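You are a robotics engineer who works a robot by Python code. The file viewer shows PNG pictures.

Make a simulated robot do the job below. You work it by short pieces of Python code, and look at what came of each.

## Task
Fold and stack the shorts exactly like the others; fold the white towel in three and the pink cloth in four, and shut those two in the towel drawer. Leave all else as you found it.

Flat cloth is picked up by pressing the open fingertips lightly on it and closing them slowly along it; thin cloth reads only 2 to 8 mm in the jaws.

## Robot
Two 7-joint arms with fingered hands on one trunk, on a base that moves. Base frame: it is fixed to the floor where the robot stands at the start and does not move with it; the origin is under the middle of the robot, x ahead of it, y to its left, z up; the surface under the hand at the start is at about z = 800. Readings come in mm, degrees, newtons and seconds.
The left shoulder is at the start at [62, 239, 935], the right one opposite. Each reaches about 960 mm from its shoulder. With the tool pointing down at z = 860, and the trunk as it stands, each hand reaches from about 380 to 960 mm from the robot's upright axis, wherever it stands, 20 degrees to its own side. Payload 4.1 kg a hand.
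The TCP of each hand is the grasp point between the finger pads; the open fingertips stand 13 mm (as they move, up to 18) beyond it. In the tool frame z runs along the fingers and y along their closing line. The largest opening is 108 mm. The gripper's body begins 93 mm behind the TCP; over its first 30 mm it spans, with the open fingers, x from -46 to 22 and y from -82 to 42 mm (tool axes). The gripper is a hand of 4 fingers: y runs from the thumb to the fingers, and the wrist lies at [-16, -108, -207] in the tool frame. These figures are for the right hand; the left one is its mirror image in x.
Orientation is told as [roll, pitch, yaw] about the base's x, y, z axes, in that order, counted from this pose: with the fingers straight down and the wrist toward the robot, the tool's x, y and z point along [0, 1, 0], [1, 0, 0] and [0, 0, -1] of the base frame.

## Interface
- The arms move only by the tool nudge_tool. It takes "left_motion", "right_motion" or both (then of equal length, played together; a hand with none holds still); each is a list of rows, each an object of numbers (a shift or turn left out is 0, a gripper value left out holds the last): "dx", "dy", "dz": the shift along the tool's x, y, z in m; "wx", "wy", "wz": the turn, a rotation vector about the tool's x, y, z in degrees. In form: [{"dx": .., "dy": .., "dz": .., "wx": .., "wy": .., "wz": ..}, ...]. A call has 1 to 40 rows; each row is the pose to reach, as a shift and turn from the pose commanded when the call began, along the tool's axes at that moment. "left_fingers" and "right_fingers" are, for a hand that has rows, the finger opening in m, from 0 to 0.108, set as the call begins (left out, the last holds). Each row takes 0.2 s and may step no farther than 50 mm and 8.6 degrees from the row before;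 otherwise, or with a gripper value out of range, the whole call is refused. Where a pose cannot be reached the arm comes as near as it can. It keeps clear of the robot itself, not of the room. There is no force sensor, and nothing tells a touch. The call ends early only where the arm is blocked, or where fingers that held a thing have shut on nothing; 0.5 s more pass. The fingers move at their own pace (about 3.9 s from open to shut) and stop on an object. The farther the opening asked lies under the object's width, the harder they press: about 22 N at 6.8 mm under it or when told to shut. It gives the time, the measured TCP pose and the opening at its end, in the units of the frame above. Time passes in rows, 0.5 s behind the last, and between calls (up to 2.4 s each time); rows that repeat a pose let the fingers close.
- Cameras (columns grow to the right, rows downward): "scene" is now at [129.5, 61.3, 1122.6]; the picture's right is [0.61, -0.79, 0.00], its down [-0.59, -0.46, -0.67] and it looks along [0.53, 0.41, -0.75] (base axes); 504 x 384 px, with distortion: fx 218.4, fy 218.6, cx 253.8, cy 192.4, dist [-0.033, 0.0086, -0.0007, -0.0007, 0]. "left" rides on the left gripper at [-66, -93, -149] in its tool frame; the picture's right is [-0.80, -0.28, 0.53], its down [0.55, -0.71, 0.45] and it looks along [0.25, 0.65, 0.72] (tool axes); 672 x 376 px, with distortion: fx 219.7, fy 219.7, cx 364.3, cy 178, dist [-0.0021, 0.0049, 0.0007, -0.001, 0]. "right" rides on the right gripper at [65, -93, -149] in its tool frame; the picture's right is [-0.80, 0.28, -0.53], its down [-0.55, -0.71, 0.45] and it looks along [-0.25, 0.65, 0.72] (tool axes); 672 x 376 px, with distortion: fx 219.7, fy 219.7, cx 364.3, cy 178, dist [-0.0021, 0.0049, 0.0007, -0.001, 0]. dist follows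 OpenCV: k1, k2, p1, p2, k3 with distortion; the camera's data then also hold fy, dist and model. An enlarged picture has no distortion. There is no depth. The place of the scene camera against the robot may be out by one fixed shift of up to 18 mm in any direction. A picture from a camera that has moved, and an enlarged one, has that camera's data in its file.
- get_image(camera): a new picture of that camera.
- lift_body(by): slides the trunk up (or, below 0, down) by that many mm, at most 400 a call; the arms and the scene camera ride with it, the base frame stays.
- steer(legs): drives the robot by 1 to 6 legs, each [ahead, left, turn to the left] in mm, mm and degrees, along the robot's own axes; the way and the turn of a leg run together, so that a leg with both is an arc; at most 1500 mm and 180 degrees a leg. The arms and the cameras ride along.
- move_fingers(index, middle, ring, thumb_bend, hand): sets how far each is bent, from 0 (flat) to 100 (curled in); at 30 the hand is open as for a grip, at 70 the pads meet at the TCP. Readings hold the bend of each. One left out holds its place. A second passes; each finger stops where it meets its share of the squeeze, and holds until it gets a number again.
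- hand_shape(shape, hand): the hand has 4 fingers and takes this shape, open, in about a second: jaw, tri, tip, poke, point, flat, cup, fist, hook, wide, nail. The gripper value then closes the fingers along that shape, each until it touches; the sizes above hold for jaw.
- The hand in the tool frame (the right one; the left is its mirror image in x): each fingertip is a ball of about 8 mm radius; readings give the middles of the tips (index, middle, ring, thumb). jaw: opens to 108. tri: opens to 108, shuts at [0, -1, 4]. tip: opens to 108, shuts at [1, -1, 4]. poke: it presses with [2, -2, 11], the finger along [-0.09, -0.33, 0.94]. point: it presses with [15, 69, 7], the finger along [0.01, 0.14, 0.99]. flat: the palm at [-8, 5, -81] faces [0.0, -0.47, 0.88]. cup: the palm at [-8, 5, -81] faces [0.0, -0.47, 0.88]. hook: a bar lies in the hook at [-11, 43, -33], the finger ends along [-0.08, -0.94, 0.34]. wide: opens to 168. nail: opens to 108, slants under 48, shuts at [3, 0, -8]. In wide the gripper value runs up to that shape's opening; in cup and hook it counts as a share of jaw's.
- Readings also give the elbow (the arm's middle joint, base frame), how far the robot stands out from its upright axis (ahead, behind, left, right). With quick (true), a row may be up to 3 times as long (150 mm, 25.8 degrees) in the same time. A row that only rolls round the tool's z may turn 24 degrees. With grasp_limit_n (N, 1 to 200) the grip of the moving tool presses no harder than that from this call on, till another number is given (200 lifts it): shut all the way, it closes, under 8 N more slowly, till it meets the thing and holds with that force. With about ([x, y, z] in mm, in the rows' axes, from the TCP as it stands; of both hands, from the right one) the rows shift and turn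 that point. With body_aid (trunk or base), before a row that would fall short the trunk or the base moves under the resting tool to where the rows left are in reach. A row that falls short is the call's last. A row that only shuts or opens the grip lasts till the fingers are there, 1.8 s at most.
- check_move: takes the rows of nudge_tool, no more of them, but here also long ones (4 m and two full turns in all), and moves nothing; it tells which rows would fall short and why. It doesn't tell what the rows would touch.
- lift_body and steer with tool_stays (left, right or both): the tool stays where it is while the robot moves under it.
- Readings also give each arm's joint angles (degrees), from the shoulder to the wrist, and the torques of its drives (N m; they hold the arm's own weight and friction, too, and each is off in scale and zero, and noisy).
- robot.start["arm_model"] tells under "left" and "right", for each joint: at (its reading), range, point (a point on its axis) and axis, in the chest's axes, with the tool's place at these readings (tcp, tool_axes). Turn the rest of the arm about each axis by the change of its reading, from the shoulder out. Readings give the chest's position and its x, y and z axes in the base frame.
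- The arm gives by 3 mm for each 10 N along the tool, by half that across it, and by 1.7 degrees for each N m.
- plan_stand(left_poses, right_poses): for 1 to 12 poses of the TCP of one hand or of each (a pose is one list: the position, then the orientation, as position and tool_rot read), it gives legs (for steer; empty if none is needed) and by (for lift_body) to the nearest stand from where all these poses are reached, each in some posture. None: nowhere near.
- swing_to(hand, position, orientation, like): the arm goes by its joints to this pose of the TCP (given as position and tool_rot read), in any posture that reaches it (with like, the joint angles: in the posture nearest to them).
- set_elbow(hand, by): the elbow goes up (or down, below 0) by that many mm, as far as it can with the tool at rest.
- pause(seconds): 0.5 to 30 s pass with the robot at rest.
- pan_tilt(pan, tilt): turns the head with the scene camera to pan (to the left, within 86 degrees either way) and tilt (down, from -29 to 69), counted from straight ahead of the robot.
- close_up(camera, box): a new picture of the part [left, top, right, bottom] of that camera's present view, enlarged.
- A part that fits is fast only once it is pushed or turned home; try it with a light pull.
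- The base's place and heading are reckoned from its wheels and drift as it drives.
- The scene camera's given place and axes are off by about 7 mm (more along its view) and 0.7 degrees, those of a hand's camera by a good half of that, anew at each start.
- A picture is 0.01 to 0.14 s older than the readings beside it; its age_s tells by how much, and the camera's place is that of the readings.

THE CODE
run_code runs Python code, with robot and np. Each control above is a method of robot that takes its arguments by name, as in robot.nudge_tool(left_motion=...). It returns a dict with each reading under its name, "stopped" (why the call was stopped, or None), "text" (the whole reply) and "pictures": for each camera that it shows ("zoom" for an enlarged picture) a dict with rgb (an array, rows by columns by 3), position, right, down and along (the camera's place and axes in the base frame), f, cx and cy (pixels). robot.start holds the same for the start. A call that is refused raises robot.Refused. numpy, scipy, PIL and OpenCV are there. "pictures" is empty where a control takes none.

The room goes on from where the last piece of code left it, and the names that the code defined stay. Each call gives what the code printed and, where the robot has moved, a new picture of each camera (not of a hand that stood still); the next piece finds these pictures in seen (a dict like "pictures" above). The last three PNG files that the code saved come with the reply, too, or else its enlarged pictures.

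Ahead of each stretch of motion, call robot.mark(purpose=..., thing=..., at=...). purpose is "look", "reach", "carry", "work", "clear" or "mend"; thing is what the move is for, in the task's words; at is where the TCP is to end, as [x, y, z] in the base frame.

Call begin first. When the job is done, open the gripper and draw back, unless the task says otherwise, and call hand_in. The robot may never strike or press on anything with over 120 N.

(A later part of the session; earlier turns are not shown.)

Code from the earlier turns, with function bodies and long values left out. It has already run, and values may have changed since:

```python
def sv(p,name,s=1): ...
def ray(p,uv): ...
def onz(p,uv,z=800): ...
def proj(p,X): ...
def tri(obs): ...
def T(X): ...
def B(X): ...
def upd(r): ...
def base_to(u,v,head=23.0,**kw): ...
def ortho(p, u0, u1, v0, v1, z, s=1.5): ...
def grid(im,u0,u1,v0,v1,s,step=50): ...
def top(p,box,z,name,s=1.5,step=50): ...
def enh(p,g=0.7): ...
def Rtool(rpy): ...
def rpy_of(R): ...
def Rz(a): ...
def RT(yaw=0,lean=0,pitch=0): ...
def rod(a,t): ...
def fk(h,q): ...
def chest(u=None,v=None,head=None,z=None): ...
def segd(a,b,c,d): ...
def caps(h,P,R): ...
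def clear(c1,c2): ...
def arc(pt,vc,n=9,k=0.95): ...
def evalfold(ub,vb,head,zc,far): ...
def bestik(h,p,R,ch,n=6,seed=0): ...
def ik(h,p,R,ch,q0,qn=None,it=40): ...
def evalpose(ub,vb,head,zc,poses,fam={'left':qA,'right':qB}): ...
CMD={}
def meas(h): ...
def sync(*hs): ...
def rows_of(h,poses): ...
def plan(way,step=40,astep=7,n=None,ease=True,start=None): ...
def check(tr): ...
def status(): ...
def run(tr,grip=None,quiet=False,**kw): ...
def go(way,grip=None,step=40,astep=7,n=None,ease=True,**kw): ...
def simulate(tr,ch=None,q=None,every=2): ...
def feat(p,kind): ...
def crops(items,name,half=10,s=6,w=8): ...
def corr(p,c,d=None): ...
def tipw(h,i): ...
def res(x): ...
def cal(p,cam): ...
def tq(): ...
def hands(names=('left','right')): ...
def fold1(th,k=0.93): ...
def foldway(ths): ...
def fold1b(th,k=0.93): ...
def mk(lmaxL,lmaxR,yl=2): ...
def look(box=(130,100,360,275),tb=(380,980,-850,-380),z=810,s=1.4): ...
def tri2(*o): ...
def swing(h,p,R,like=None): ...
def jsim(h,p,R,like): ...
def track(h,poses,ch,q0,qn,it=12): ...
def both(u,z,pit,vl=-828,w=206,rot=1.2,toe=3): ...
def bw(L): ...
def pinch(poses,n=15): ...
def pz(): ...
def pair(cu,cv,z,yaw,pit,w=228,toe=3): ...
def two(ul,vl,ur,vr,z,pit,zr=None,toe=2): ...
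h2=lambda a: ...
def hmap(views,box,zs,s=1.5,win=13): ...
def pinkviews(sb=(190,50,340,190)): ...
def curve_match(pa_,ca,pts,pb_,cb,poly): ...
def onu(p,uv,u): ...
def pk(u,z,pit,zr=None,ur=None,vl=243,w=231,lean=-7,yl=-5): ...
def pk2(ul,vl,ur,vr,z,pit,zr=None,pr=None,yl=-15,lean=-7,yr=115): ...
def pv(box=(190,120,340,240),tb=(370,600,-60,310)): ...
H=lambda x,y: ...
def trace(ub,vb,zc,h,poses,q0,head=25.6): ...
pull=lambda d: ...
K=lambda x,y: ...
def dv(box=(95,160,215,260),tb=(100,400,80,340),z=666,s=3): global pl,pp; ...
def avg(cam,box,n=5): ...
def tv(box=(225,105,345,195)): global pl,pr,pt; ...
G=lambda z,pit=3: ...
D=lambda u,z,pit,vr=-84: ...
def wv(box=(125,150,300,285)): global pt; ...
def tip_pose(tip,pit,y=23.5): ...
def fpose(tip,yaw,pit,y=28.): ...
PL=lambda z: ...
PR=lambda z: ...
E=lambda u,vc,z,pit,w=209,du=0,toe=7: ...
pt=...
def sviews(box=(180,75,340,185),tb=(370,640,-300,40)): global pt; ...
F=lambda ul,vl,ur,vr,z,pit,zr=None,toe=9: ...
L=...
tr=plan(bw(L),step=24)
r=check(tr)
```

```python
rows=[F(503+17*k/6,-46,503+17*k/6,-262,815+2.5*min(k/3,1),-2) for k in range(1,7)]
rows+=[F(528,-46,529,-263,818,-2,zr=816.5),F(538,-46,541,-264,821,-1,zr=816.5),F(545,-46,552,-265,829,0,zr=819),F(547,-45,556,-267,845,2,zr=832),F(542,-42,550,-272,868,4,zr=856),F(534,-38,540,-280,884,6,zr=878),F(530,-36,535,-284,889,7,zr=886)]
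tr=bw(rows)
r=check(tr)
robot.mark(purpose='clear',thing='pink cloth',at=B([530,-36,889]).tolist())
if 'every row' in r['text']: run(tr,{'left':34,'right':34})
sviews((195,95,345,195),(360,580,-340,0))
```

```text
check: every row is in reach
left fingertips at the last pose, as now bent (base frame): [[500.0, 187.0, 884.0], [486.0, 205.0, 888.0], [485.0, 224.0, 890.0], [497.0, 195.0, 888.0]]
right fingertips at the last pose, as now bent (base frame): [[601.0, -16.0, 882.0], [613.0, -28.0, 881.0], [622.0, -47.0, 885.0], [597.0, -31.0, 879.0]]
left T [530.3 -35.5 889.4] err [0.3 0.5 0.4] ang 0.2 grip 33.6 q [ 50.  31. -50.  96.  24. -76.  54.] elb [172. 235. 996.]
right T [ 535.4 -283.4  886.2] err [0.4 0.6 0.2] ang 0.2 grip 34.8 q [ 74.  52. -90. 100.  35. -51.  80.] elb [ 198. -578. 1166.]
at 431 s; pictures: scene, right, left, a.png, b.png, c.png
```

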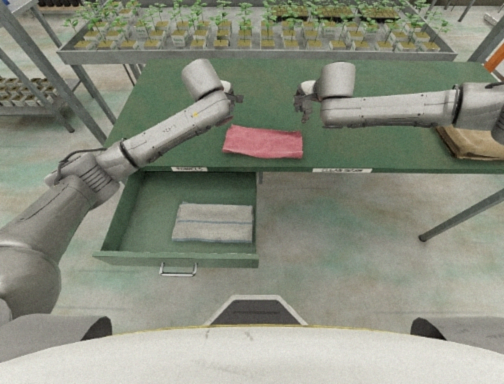

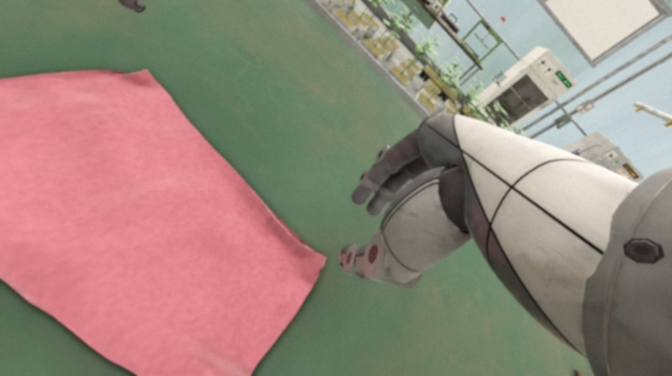

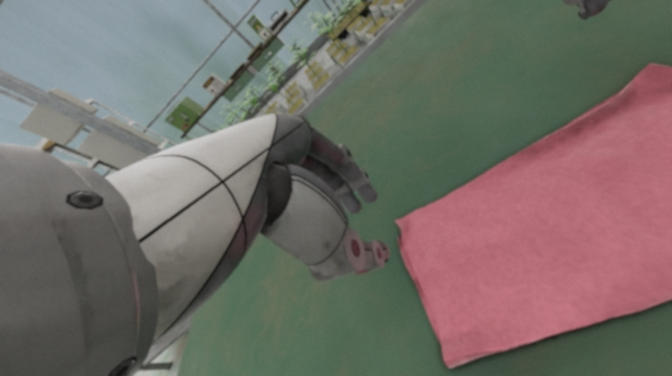

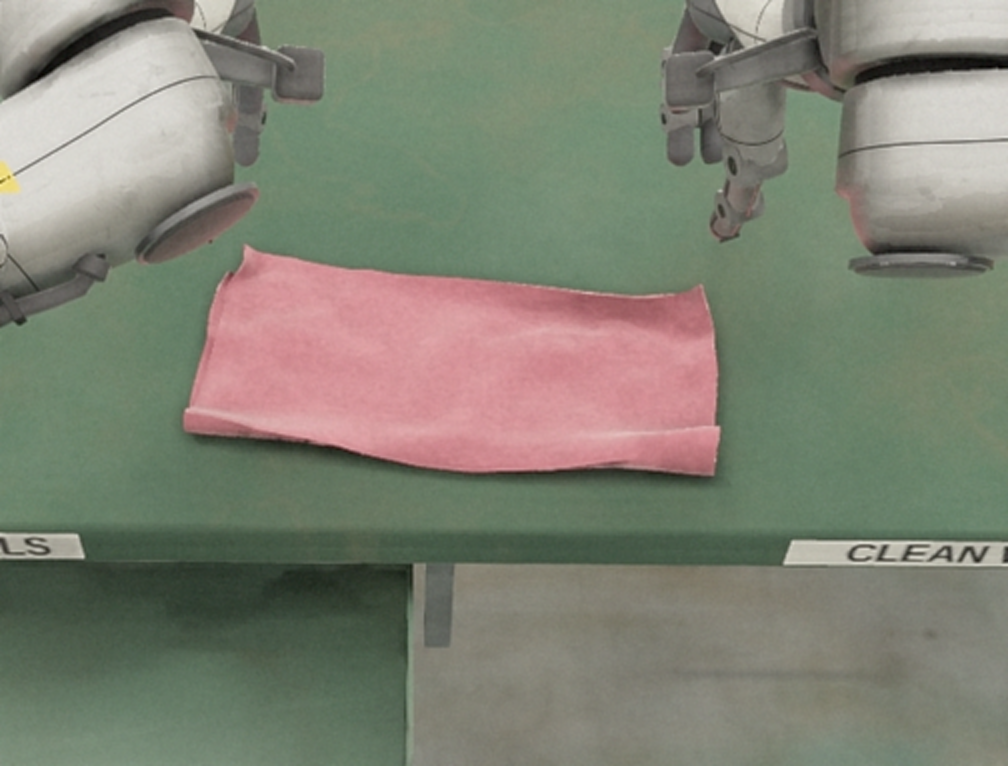

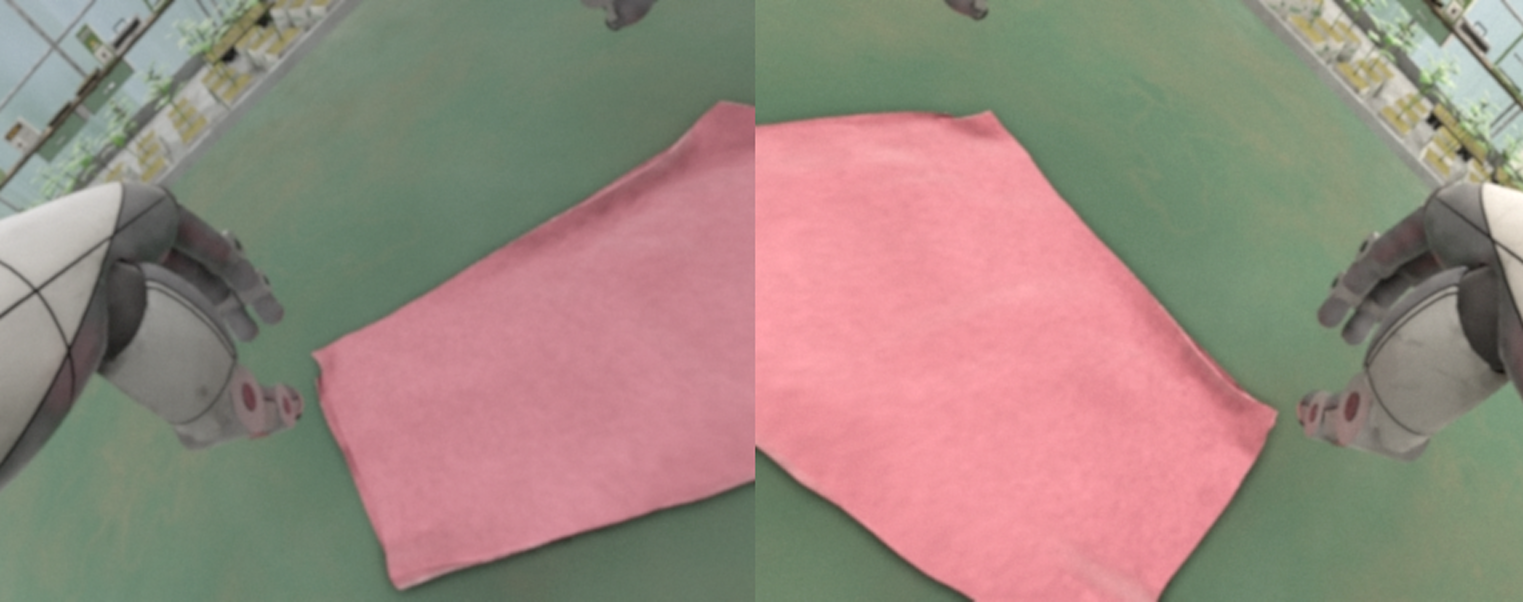

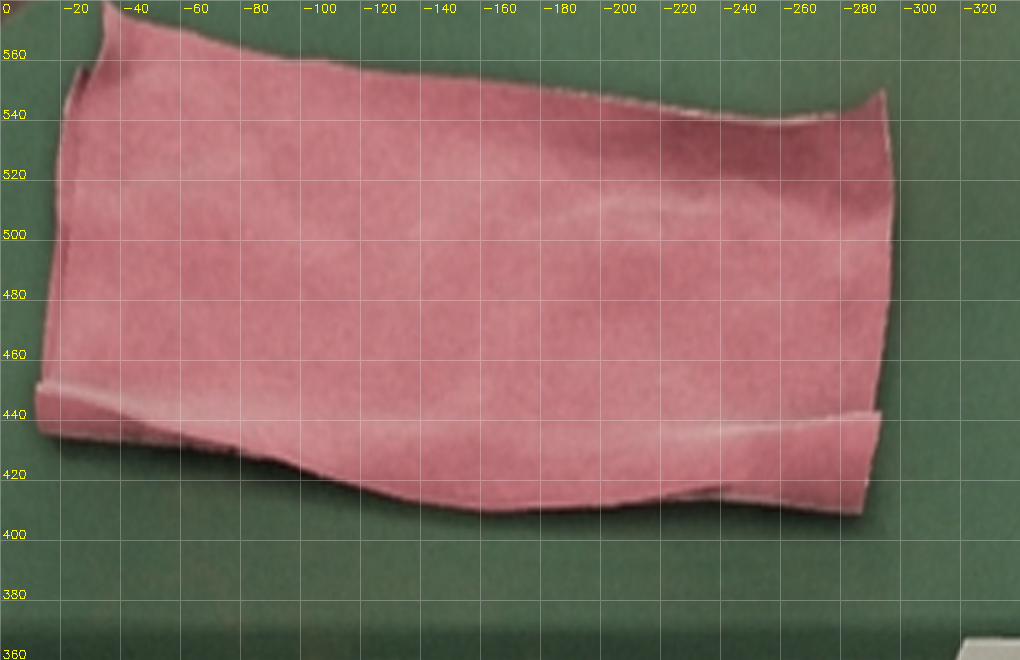

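```python
pl=avg('left',[300,0,672,376],2);pr=avg('right',[0,0,372,376],2)
tb=(380,600,-330,20)
top(cal(pl,'left'),tb,804,'a.png',2.8,20)
top(cal(pr,'right'),tb,804,'b.png',2.8,20)
top(cal(pt,'scene'),tb,804,'c.png',2.8,20)
```

```text
at 431 s; pictures: a.png, b.png, c.png
```

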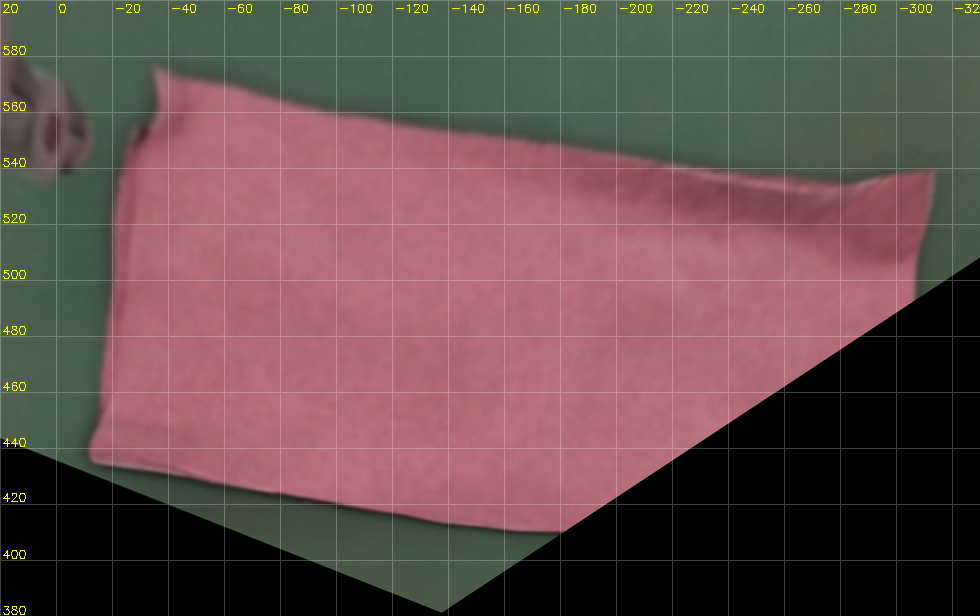

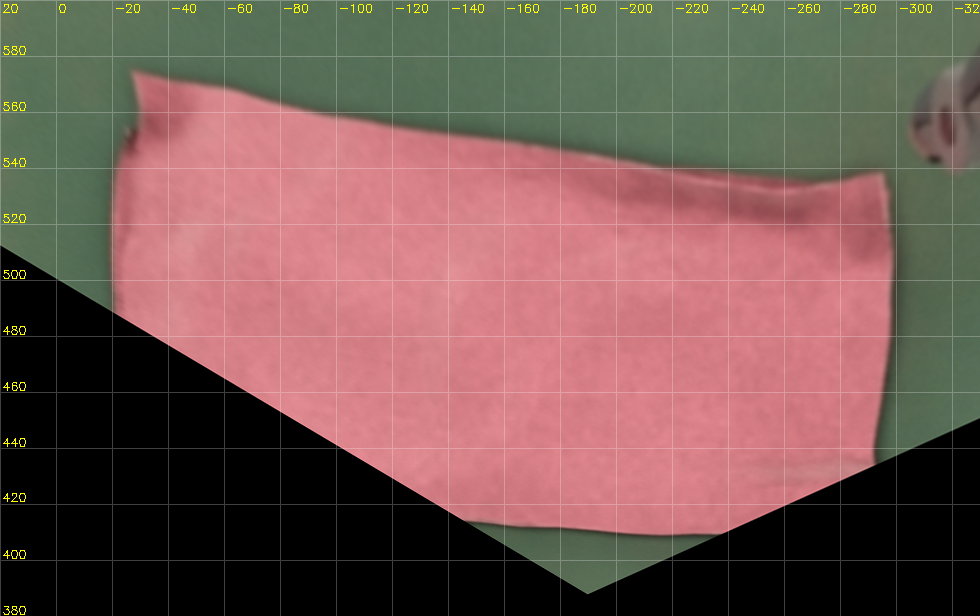

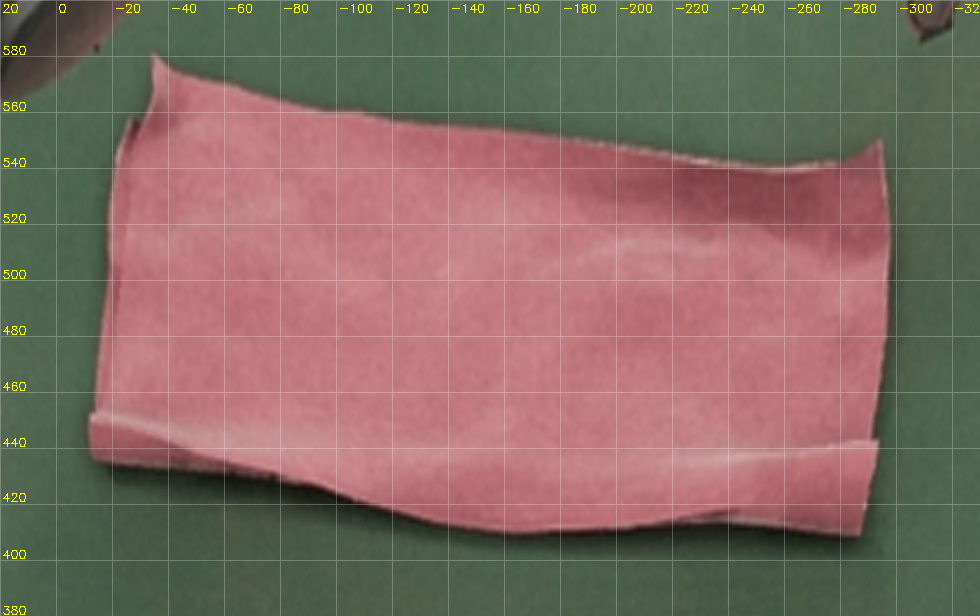

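```python
Rp=RT(-95.5,0,2)
way={'left':[(B([520,-62,884]),RT(-28,0,2)),(B([497,-122,866]),RT(-64,0,2)),(B([480,-156,838]),Rp),(B([479,-158,811.3]),Rp)],
     'right':[(B([490,-315,888]),RT(8,0,10)),(B([380,-338,874]),RT(7,0,16)),(B([262,-340,822]),RT(6,0,21)),(B([230,-340,800]),RT(6,0,22))]}
tr=plan(way,step=34,astep=7)
r=check(tr);print(len(tr['left']))
for p,R in tr['left']: print(T(p))
```

```text
check: every row is in reach
left fingertips at the last pose, as now bent (base frame): [[500.0, 38.0, 808.0], [518.0, 45.0, 809.0], [535.0, 51.0, 813.0], [494.0, 89.0, 808.0]]
right fingertips at the last pose, as now bent (base frame): [[371.0, -187.0, 805.0], [380.0, -202.0, 805.0], [389.0, -218.0, 808.0], [336.0, -221.0, 787.0]]
16
[528.6 -39.7 888.5]
[525.5 -47.6 887.1]
[522.3 -56.1 885.3]
[518.7 -65.4 883.2]
[514.8 -76.1 880.7]
[510.5 -87.9 877.7]
[506.1 -99.9 874.3]
[ 501.7 -111.2  870.6]
[ 497.5 -121.   866.5]
[ 493.2 -129.8  862.4]
[ 488.8 -138.5  858.1]
[ 484.8 -146.5  853. ]
[ 481.7 -152.7  846.1]
[ 479.9 -156.3  836.6]
[ 479.2 -157.7  820.4]
[ 479.  -158.   811.3]
at 431 s; pictures: scene
```

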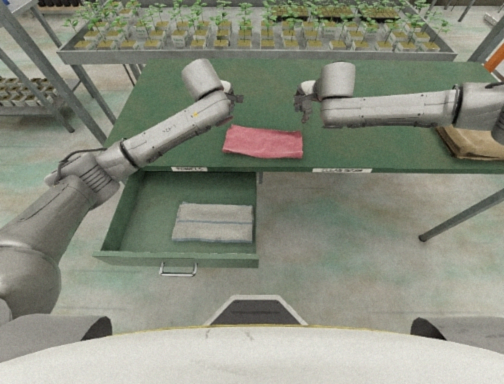

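```python
for h in tr: tr[h]=tr[h]+[tr[h][-1]]
tr['left'][-2]=(B([479,-158,814]),Rp);tr['left'][-3]=(B([479.2,-157.7,823]),Rp)
robot.mark(purpose='reach',thing='pink cloth',at=B([479,-158,811.3]).tolist())
run(tr,{'left':55})
sviews((195,85,345,195),(380,600,-330,20))
```

```text
left T [ 479.2 -158.   814.5] err [0.2 0.  3.2] ang 0.5 grip 52.8 q [ 63.  22. -53.  67.  90. -68. -51.] elb [ 221.  151. 1044.]
right T [ 229.9 -340.2  799.9] err [-0.1 -0.2 -0.1] ang 0.1 grip 34.8 q [ 35.  65. -97. 136. -33. -77. 107.] elb [  24. -695. 1043.]
at 436 s; pictures: scene, right, left, a.png, b.png, c.png
```

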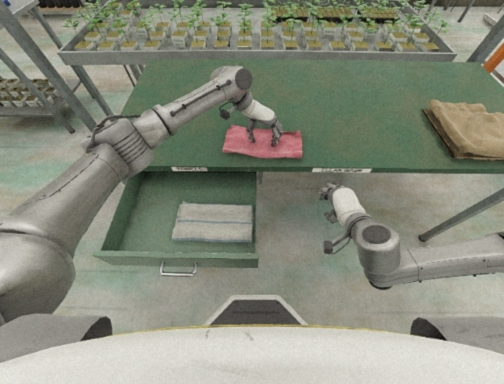

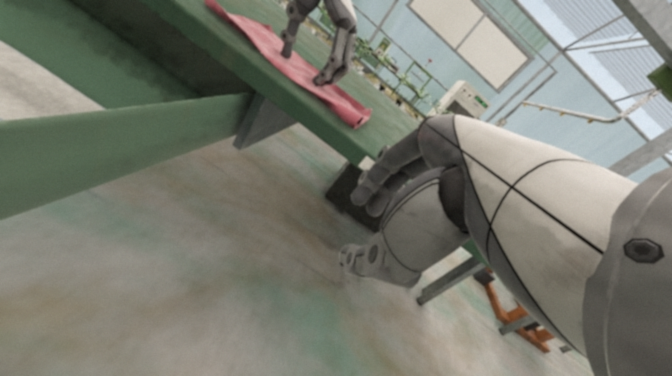

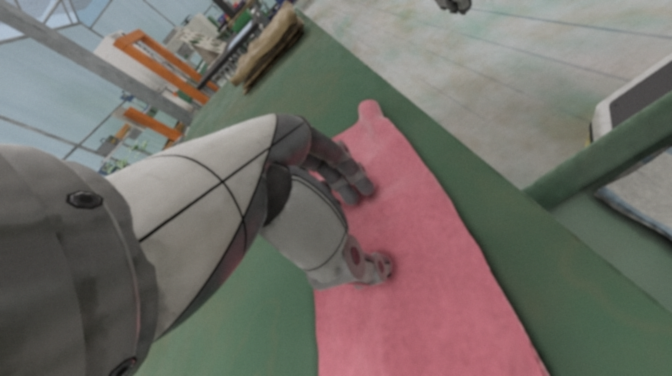

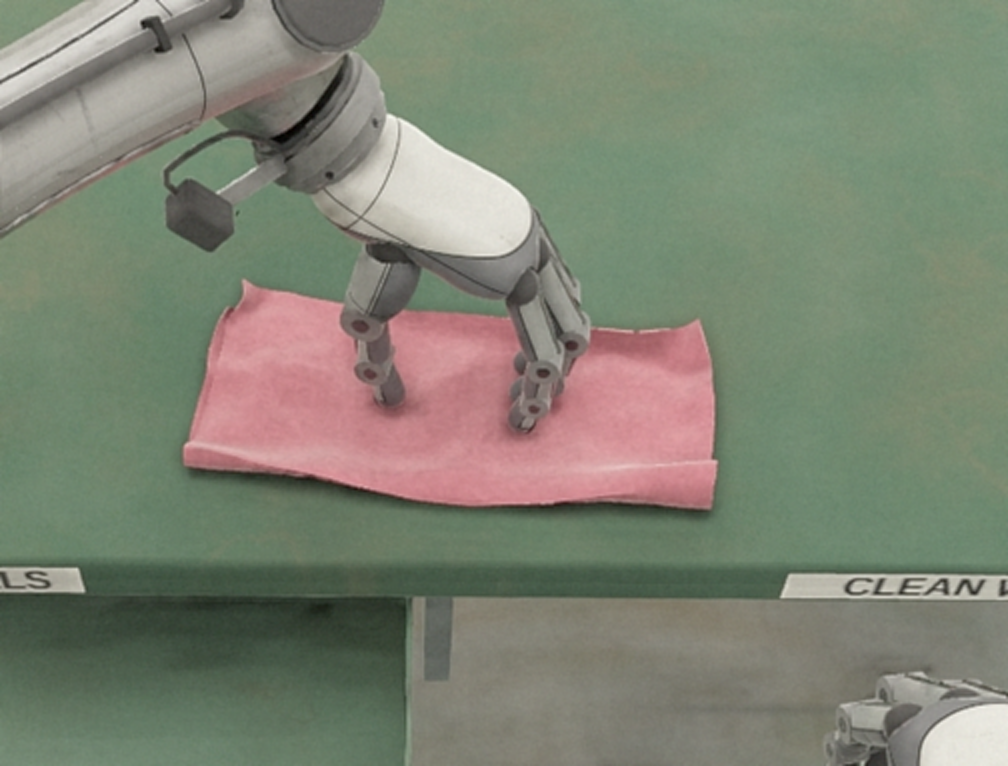

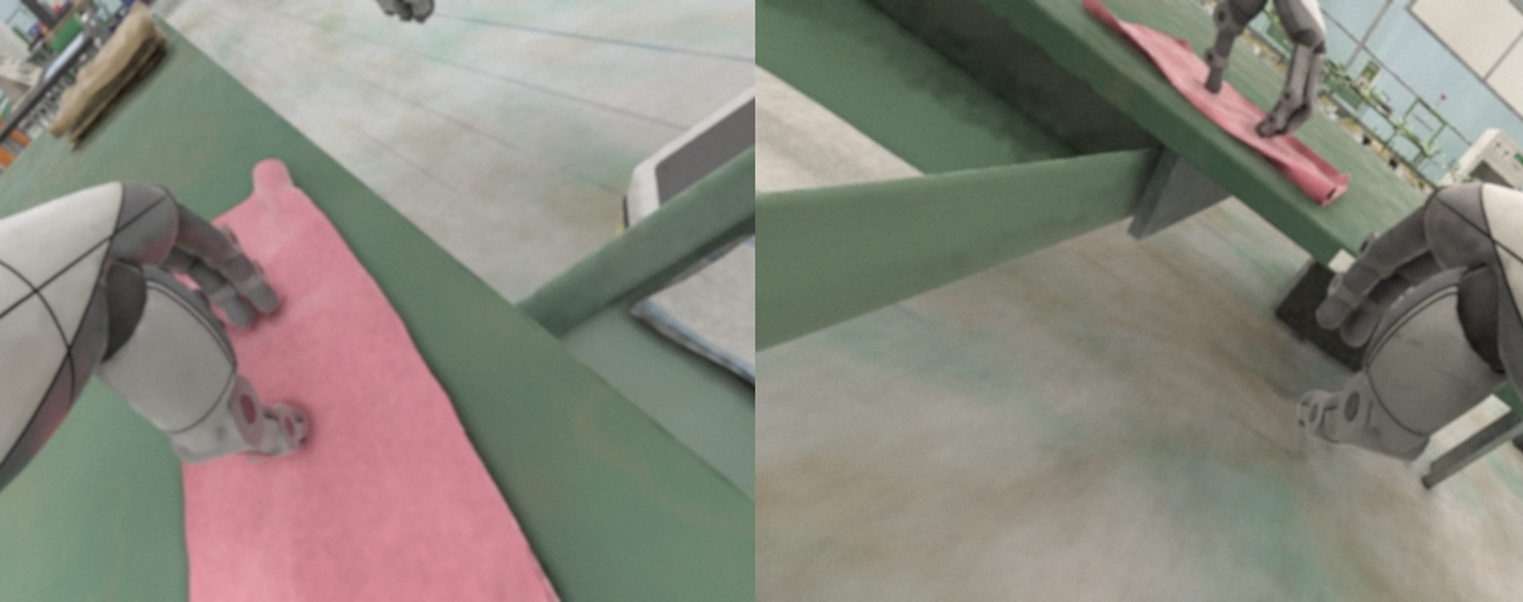

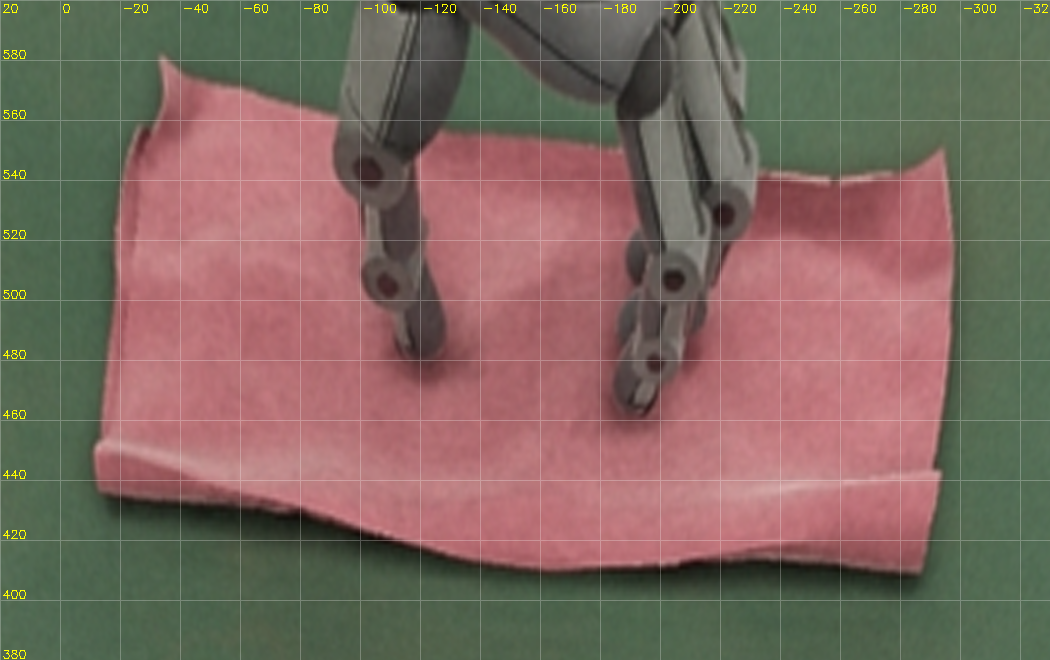

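```python
robot.mark(purpose='work',thing='pink cloth',at=B([479,-158,811.3]).tolist())
pinch({'left':CMD['left']},12)
sviews((195,85,345,195),(380,600,-330,20))
```

```text
left T [ 479.2 -158.9  814.9] err [ 0.2 -0.9  3.6] ang 0.3 grip 0.0 q [ 63.  22. -53.  67.  91. -68. -52.] elb [ 221.  151. 1044.]
right T [ 230.5 -340.1  800.2] err [ 0.5 -0.1  0.2] ang 0.1 grip 34.8 q [ 35.  65. -97. 136. -33. -77. 107.] elb [  25. -695. 1044.]
at 441 s; pictures: scene, left, a.png, b.png, c.png
```

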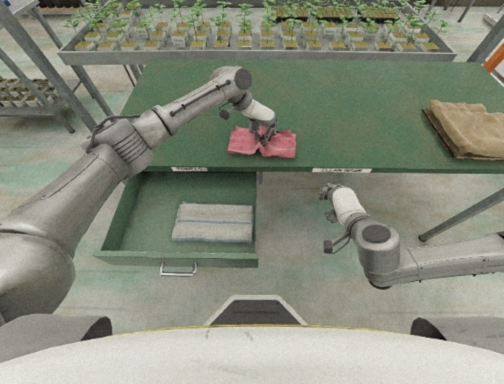

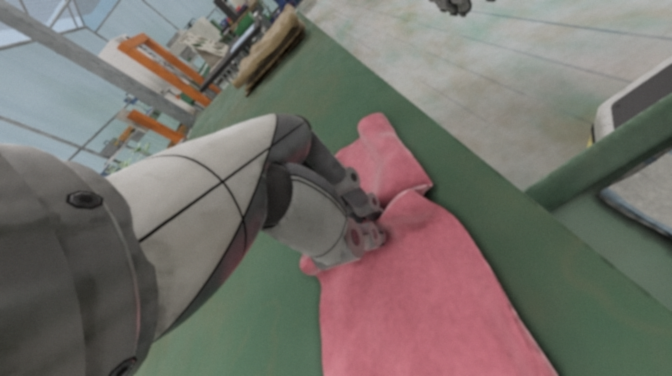

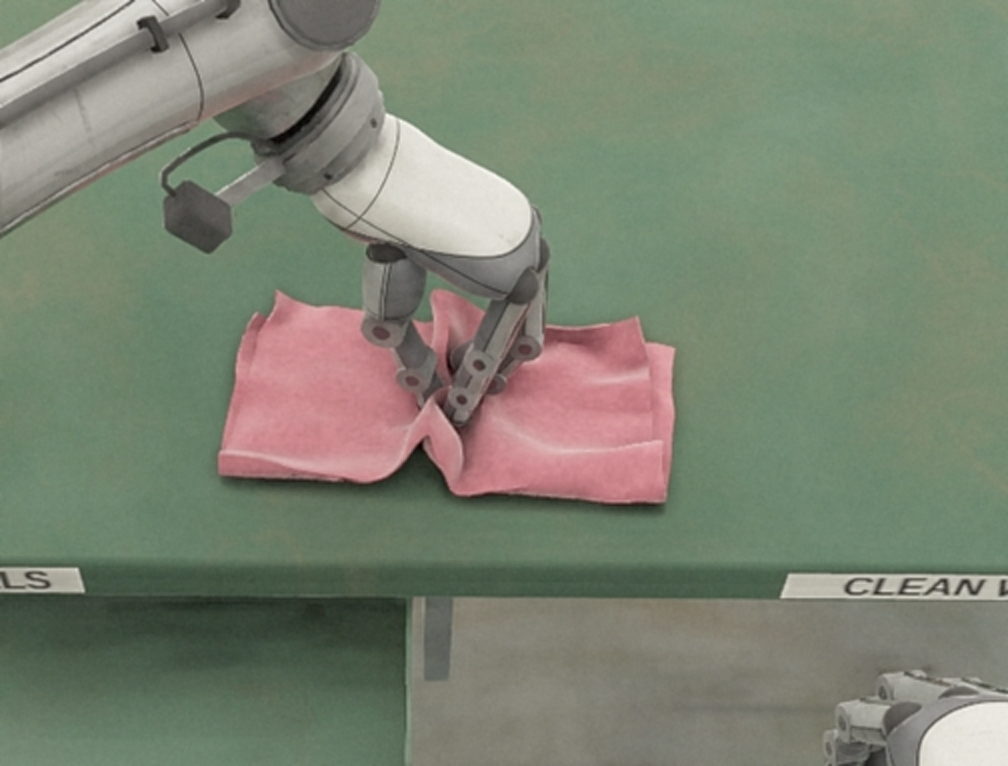

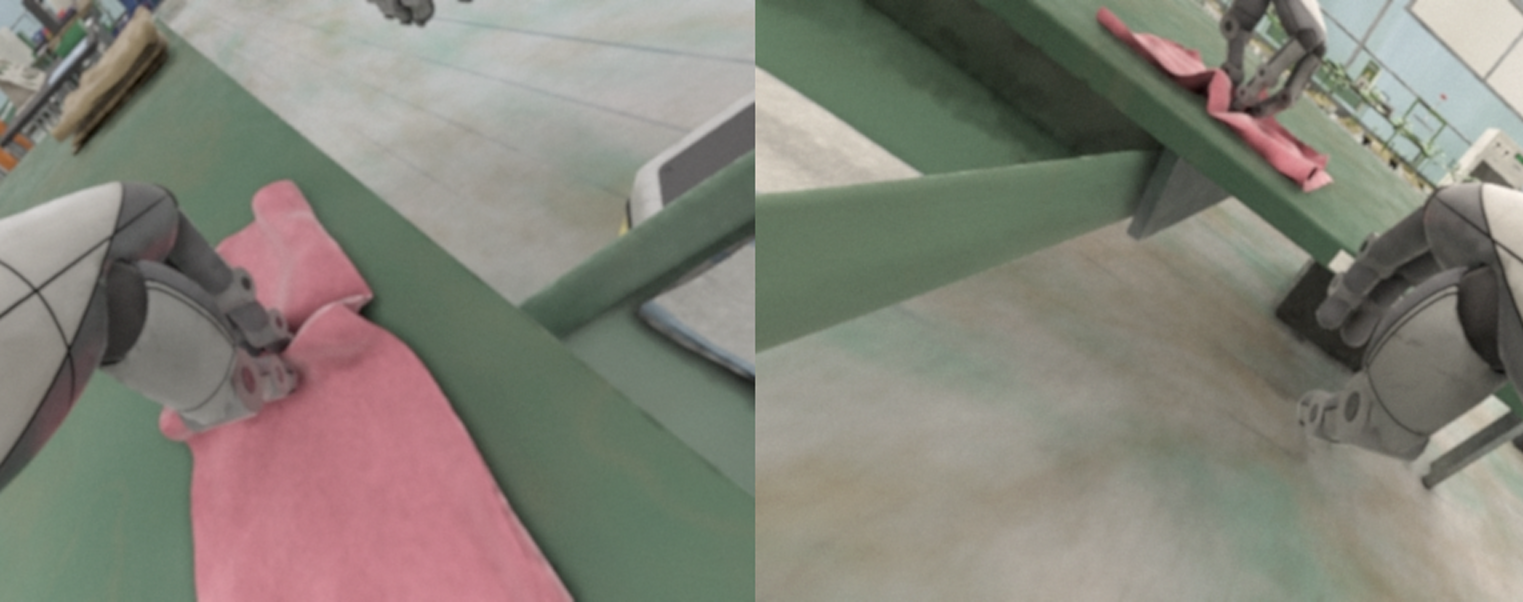

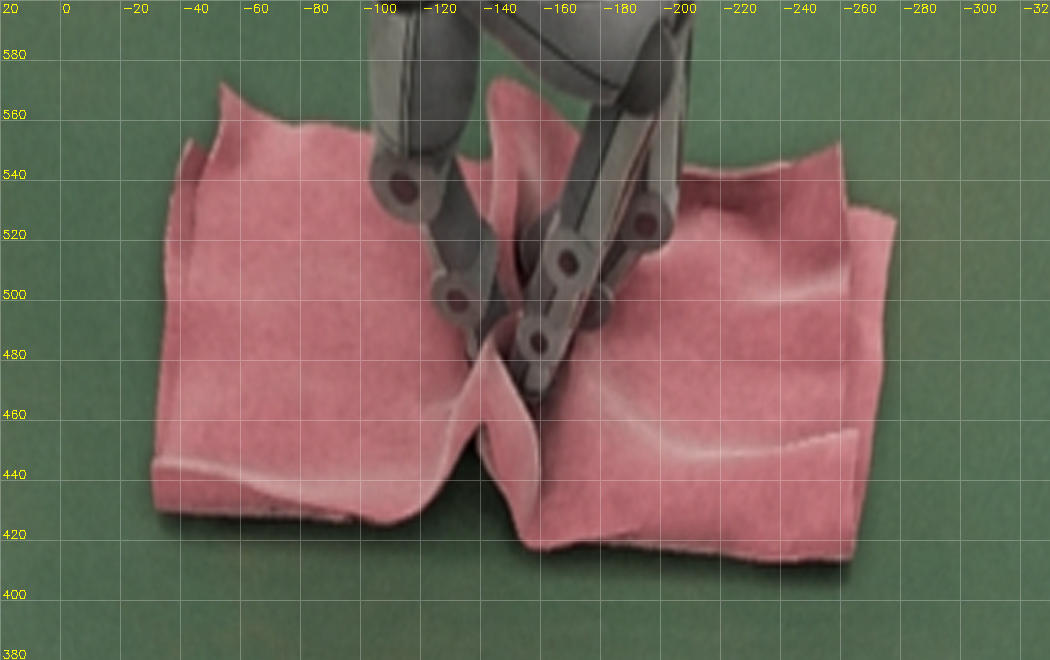

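```python
robot.mark(purpose='work',thing='pink cloth',at=B([479,-155,875]).tolist())
go({'left':[(B([479,-155,875]),Rp)]},step=16)
def hv(sb=(195,70,345,190),rb=(170,0,400,160)):
    global pt,pr,pl
    pt=avg('scene',sb,3);sv(enh(pt,.8),'a.png',1.8)
    pr=avg('right',rb,3);sv(enh(pr,.8),'b.png',1.8)
    pl=avg('left',[250,60,620,376],2);sv(enh(pl,.8),'c.png',1.6)
hv()
```

```text
left T [ 479.4 -154.4  875. ] err [0.4 0.6 0. ] ang 0.1 grip 0.0 q [ 66.  25. -52.  73.  93. -71. -46.] elb [ 229.  168. 1072.]
right T [ 230.8 -340.   800. ] err [ 0.8 -0.   0. ] ang 0.1 grip 34.8 q [ 35.  65. -97. 136. -33. -77. 107.] elb [  24. -695. 1044.]
at 443 s; pictures: scene, left, a.png, b.png, c.png
```

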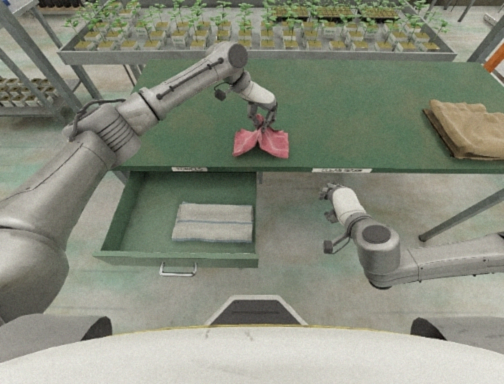

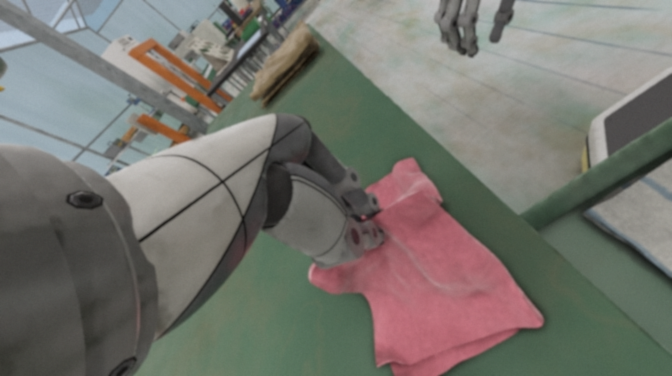

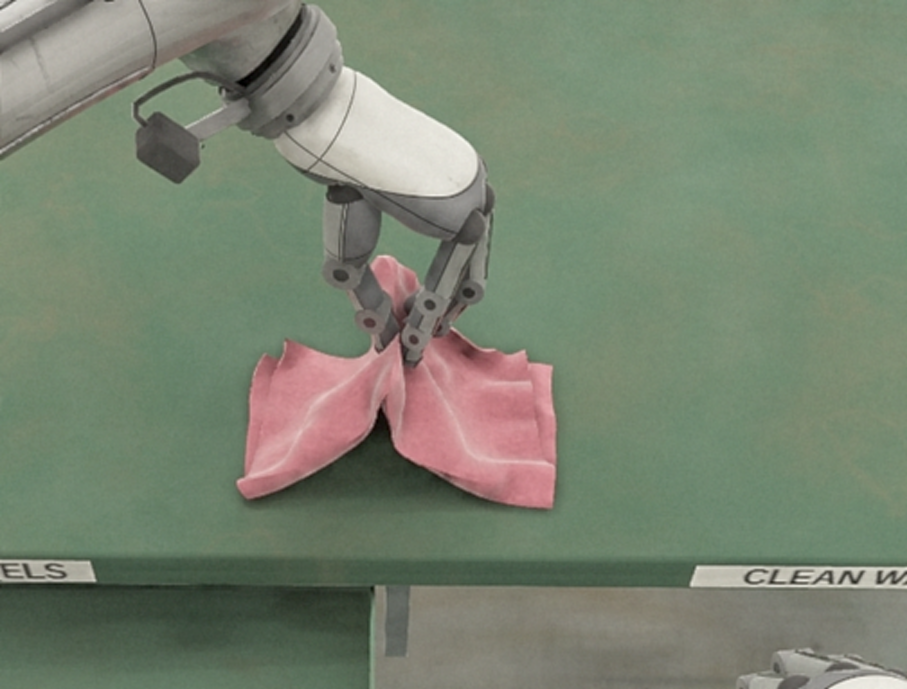

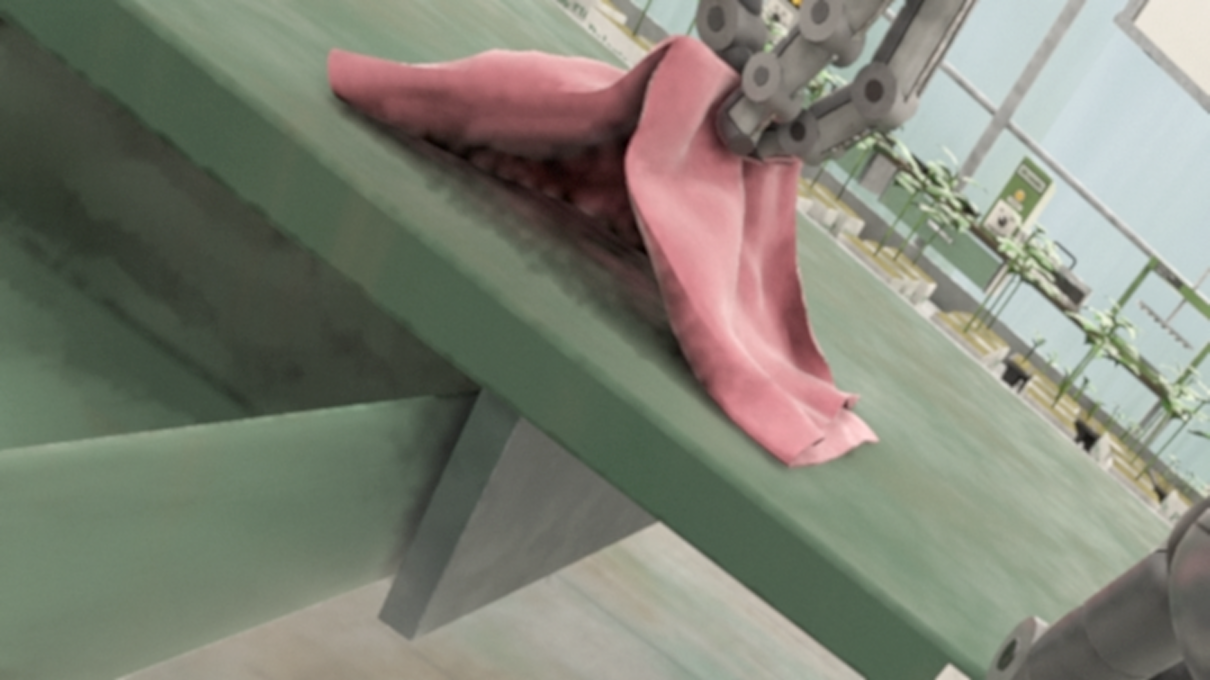

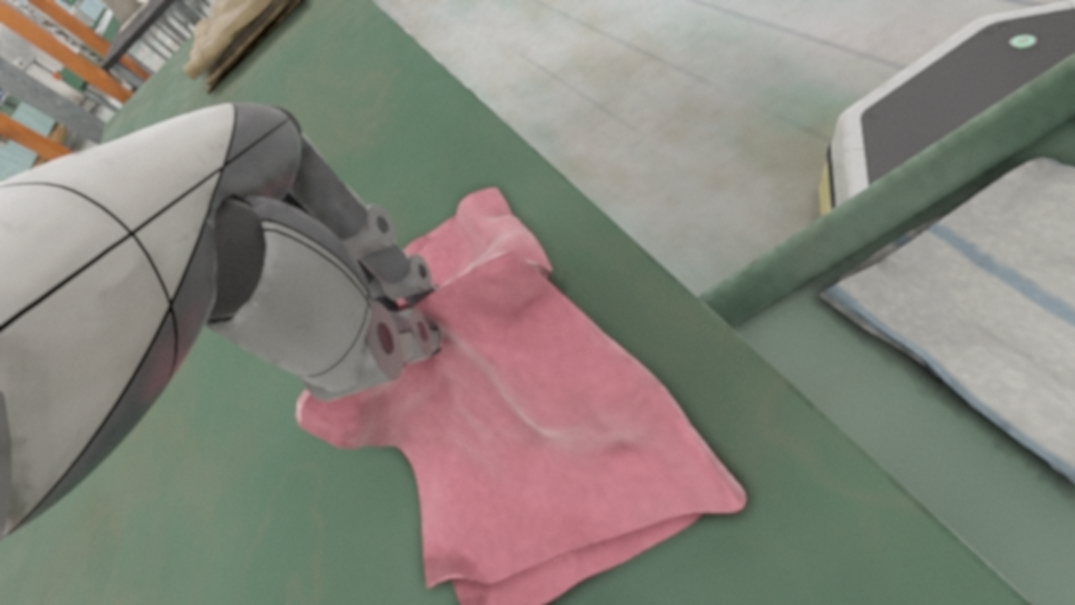

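```python
p=avg('right',(225,0,325,80),5);sv(enh(p,.45),'a.png',2)
top(cal(pt,'scene'),(380,600,-300,-20),803,'b.png',3,20)
top(cal(pl,'left'),(380,600,-300,-20),803,'c.png',3,20)
```

```text
at 443 s; pictures: a.png, b.png, c.png
```

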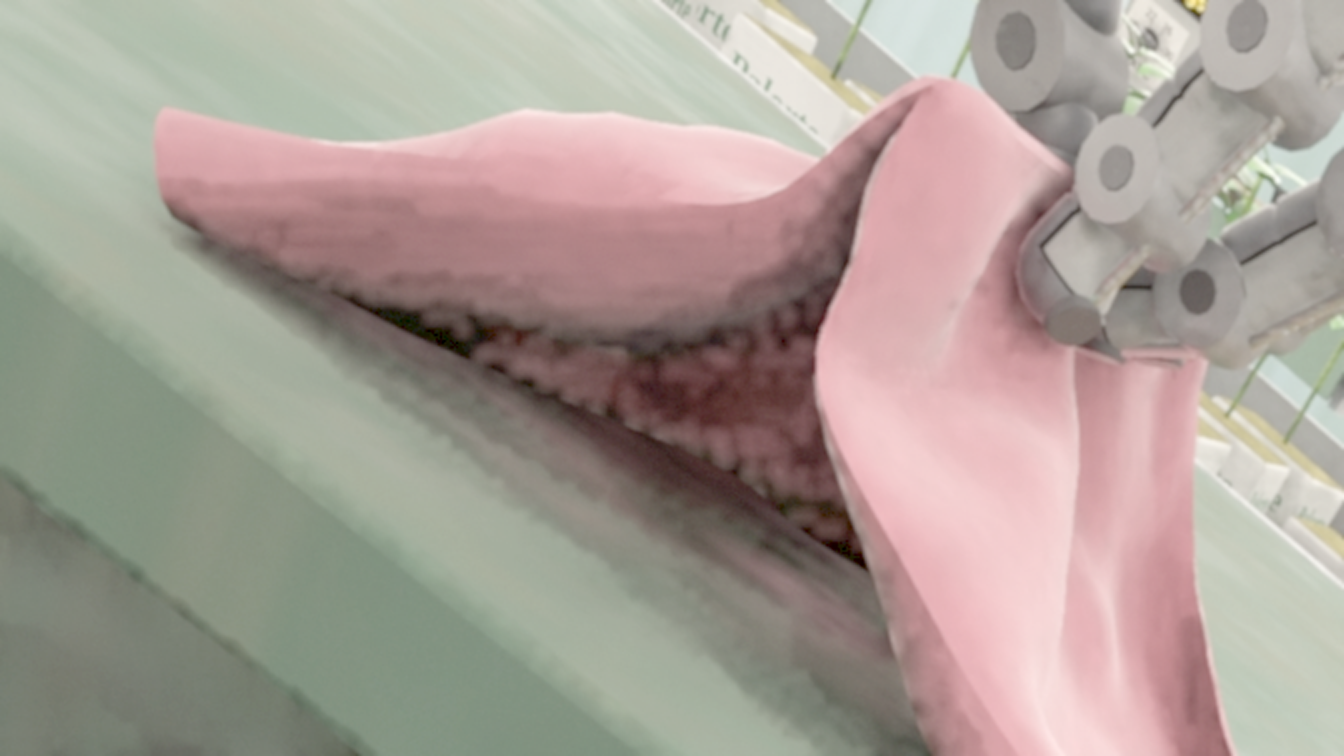

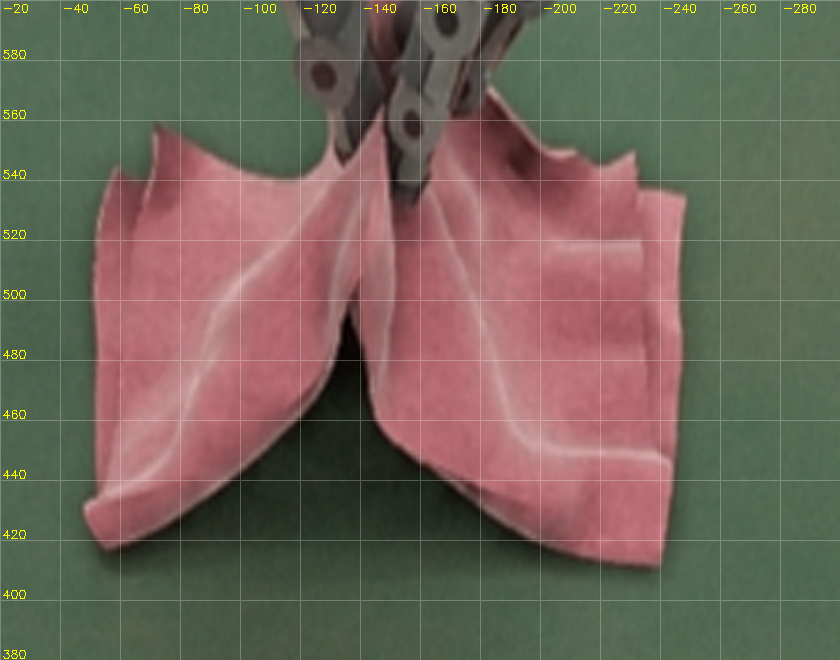

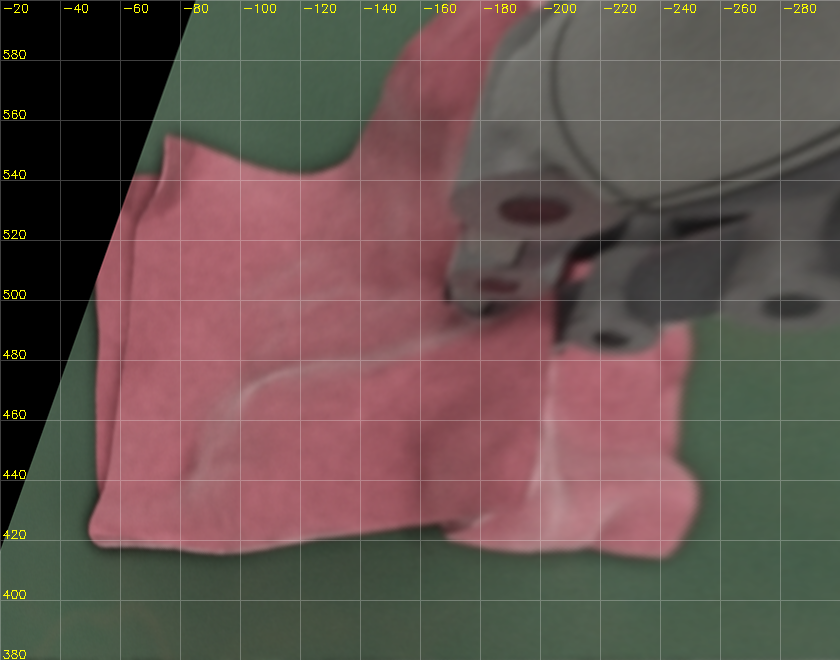

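```python
robot.mark(purpose='work',thing='pink cloth',at=B([470,-148,958]).tolist())
go({'left':[(B([478,-152,925]),Rp),(B([470,-148,958]),RT(-92,0,0))]},step=20)
hv(sb=(195,50,345,185))
```

```text
left T [ 470.1 -147.7  958. ] err [0.1 0.3 0. ] ang 0.0 grip 0.0 q [ 70.  30. -50.  82.  92. -74. -34.] elb [ 235.  190. 1110.]
right T [ 230.8 -340.   800. ] err [ 0.8 -0.   0. ] ang 0.1 grip 34.8 q [ 35.  65. -97. 136. -33. -77. 107.] elb [  24. -695. 1044.]
at 445 s; pictures: scene, left, a.png, b.png, c.png
```

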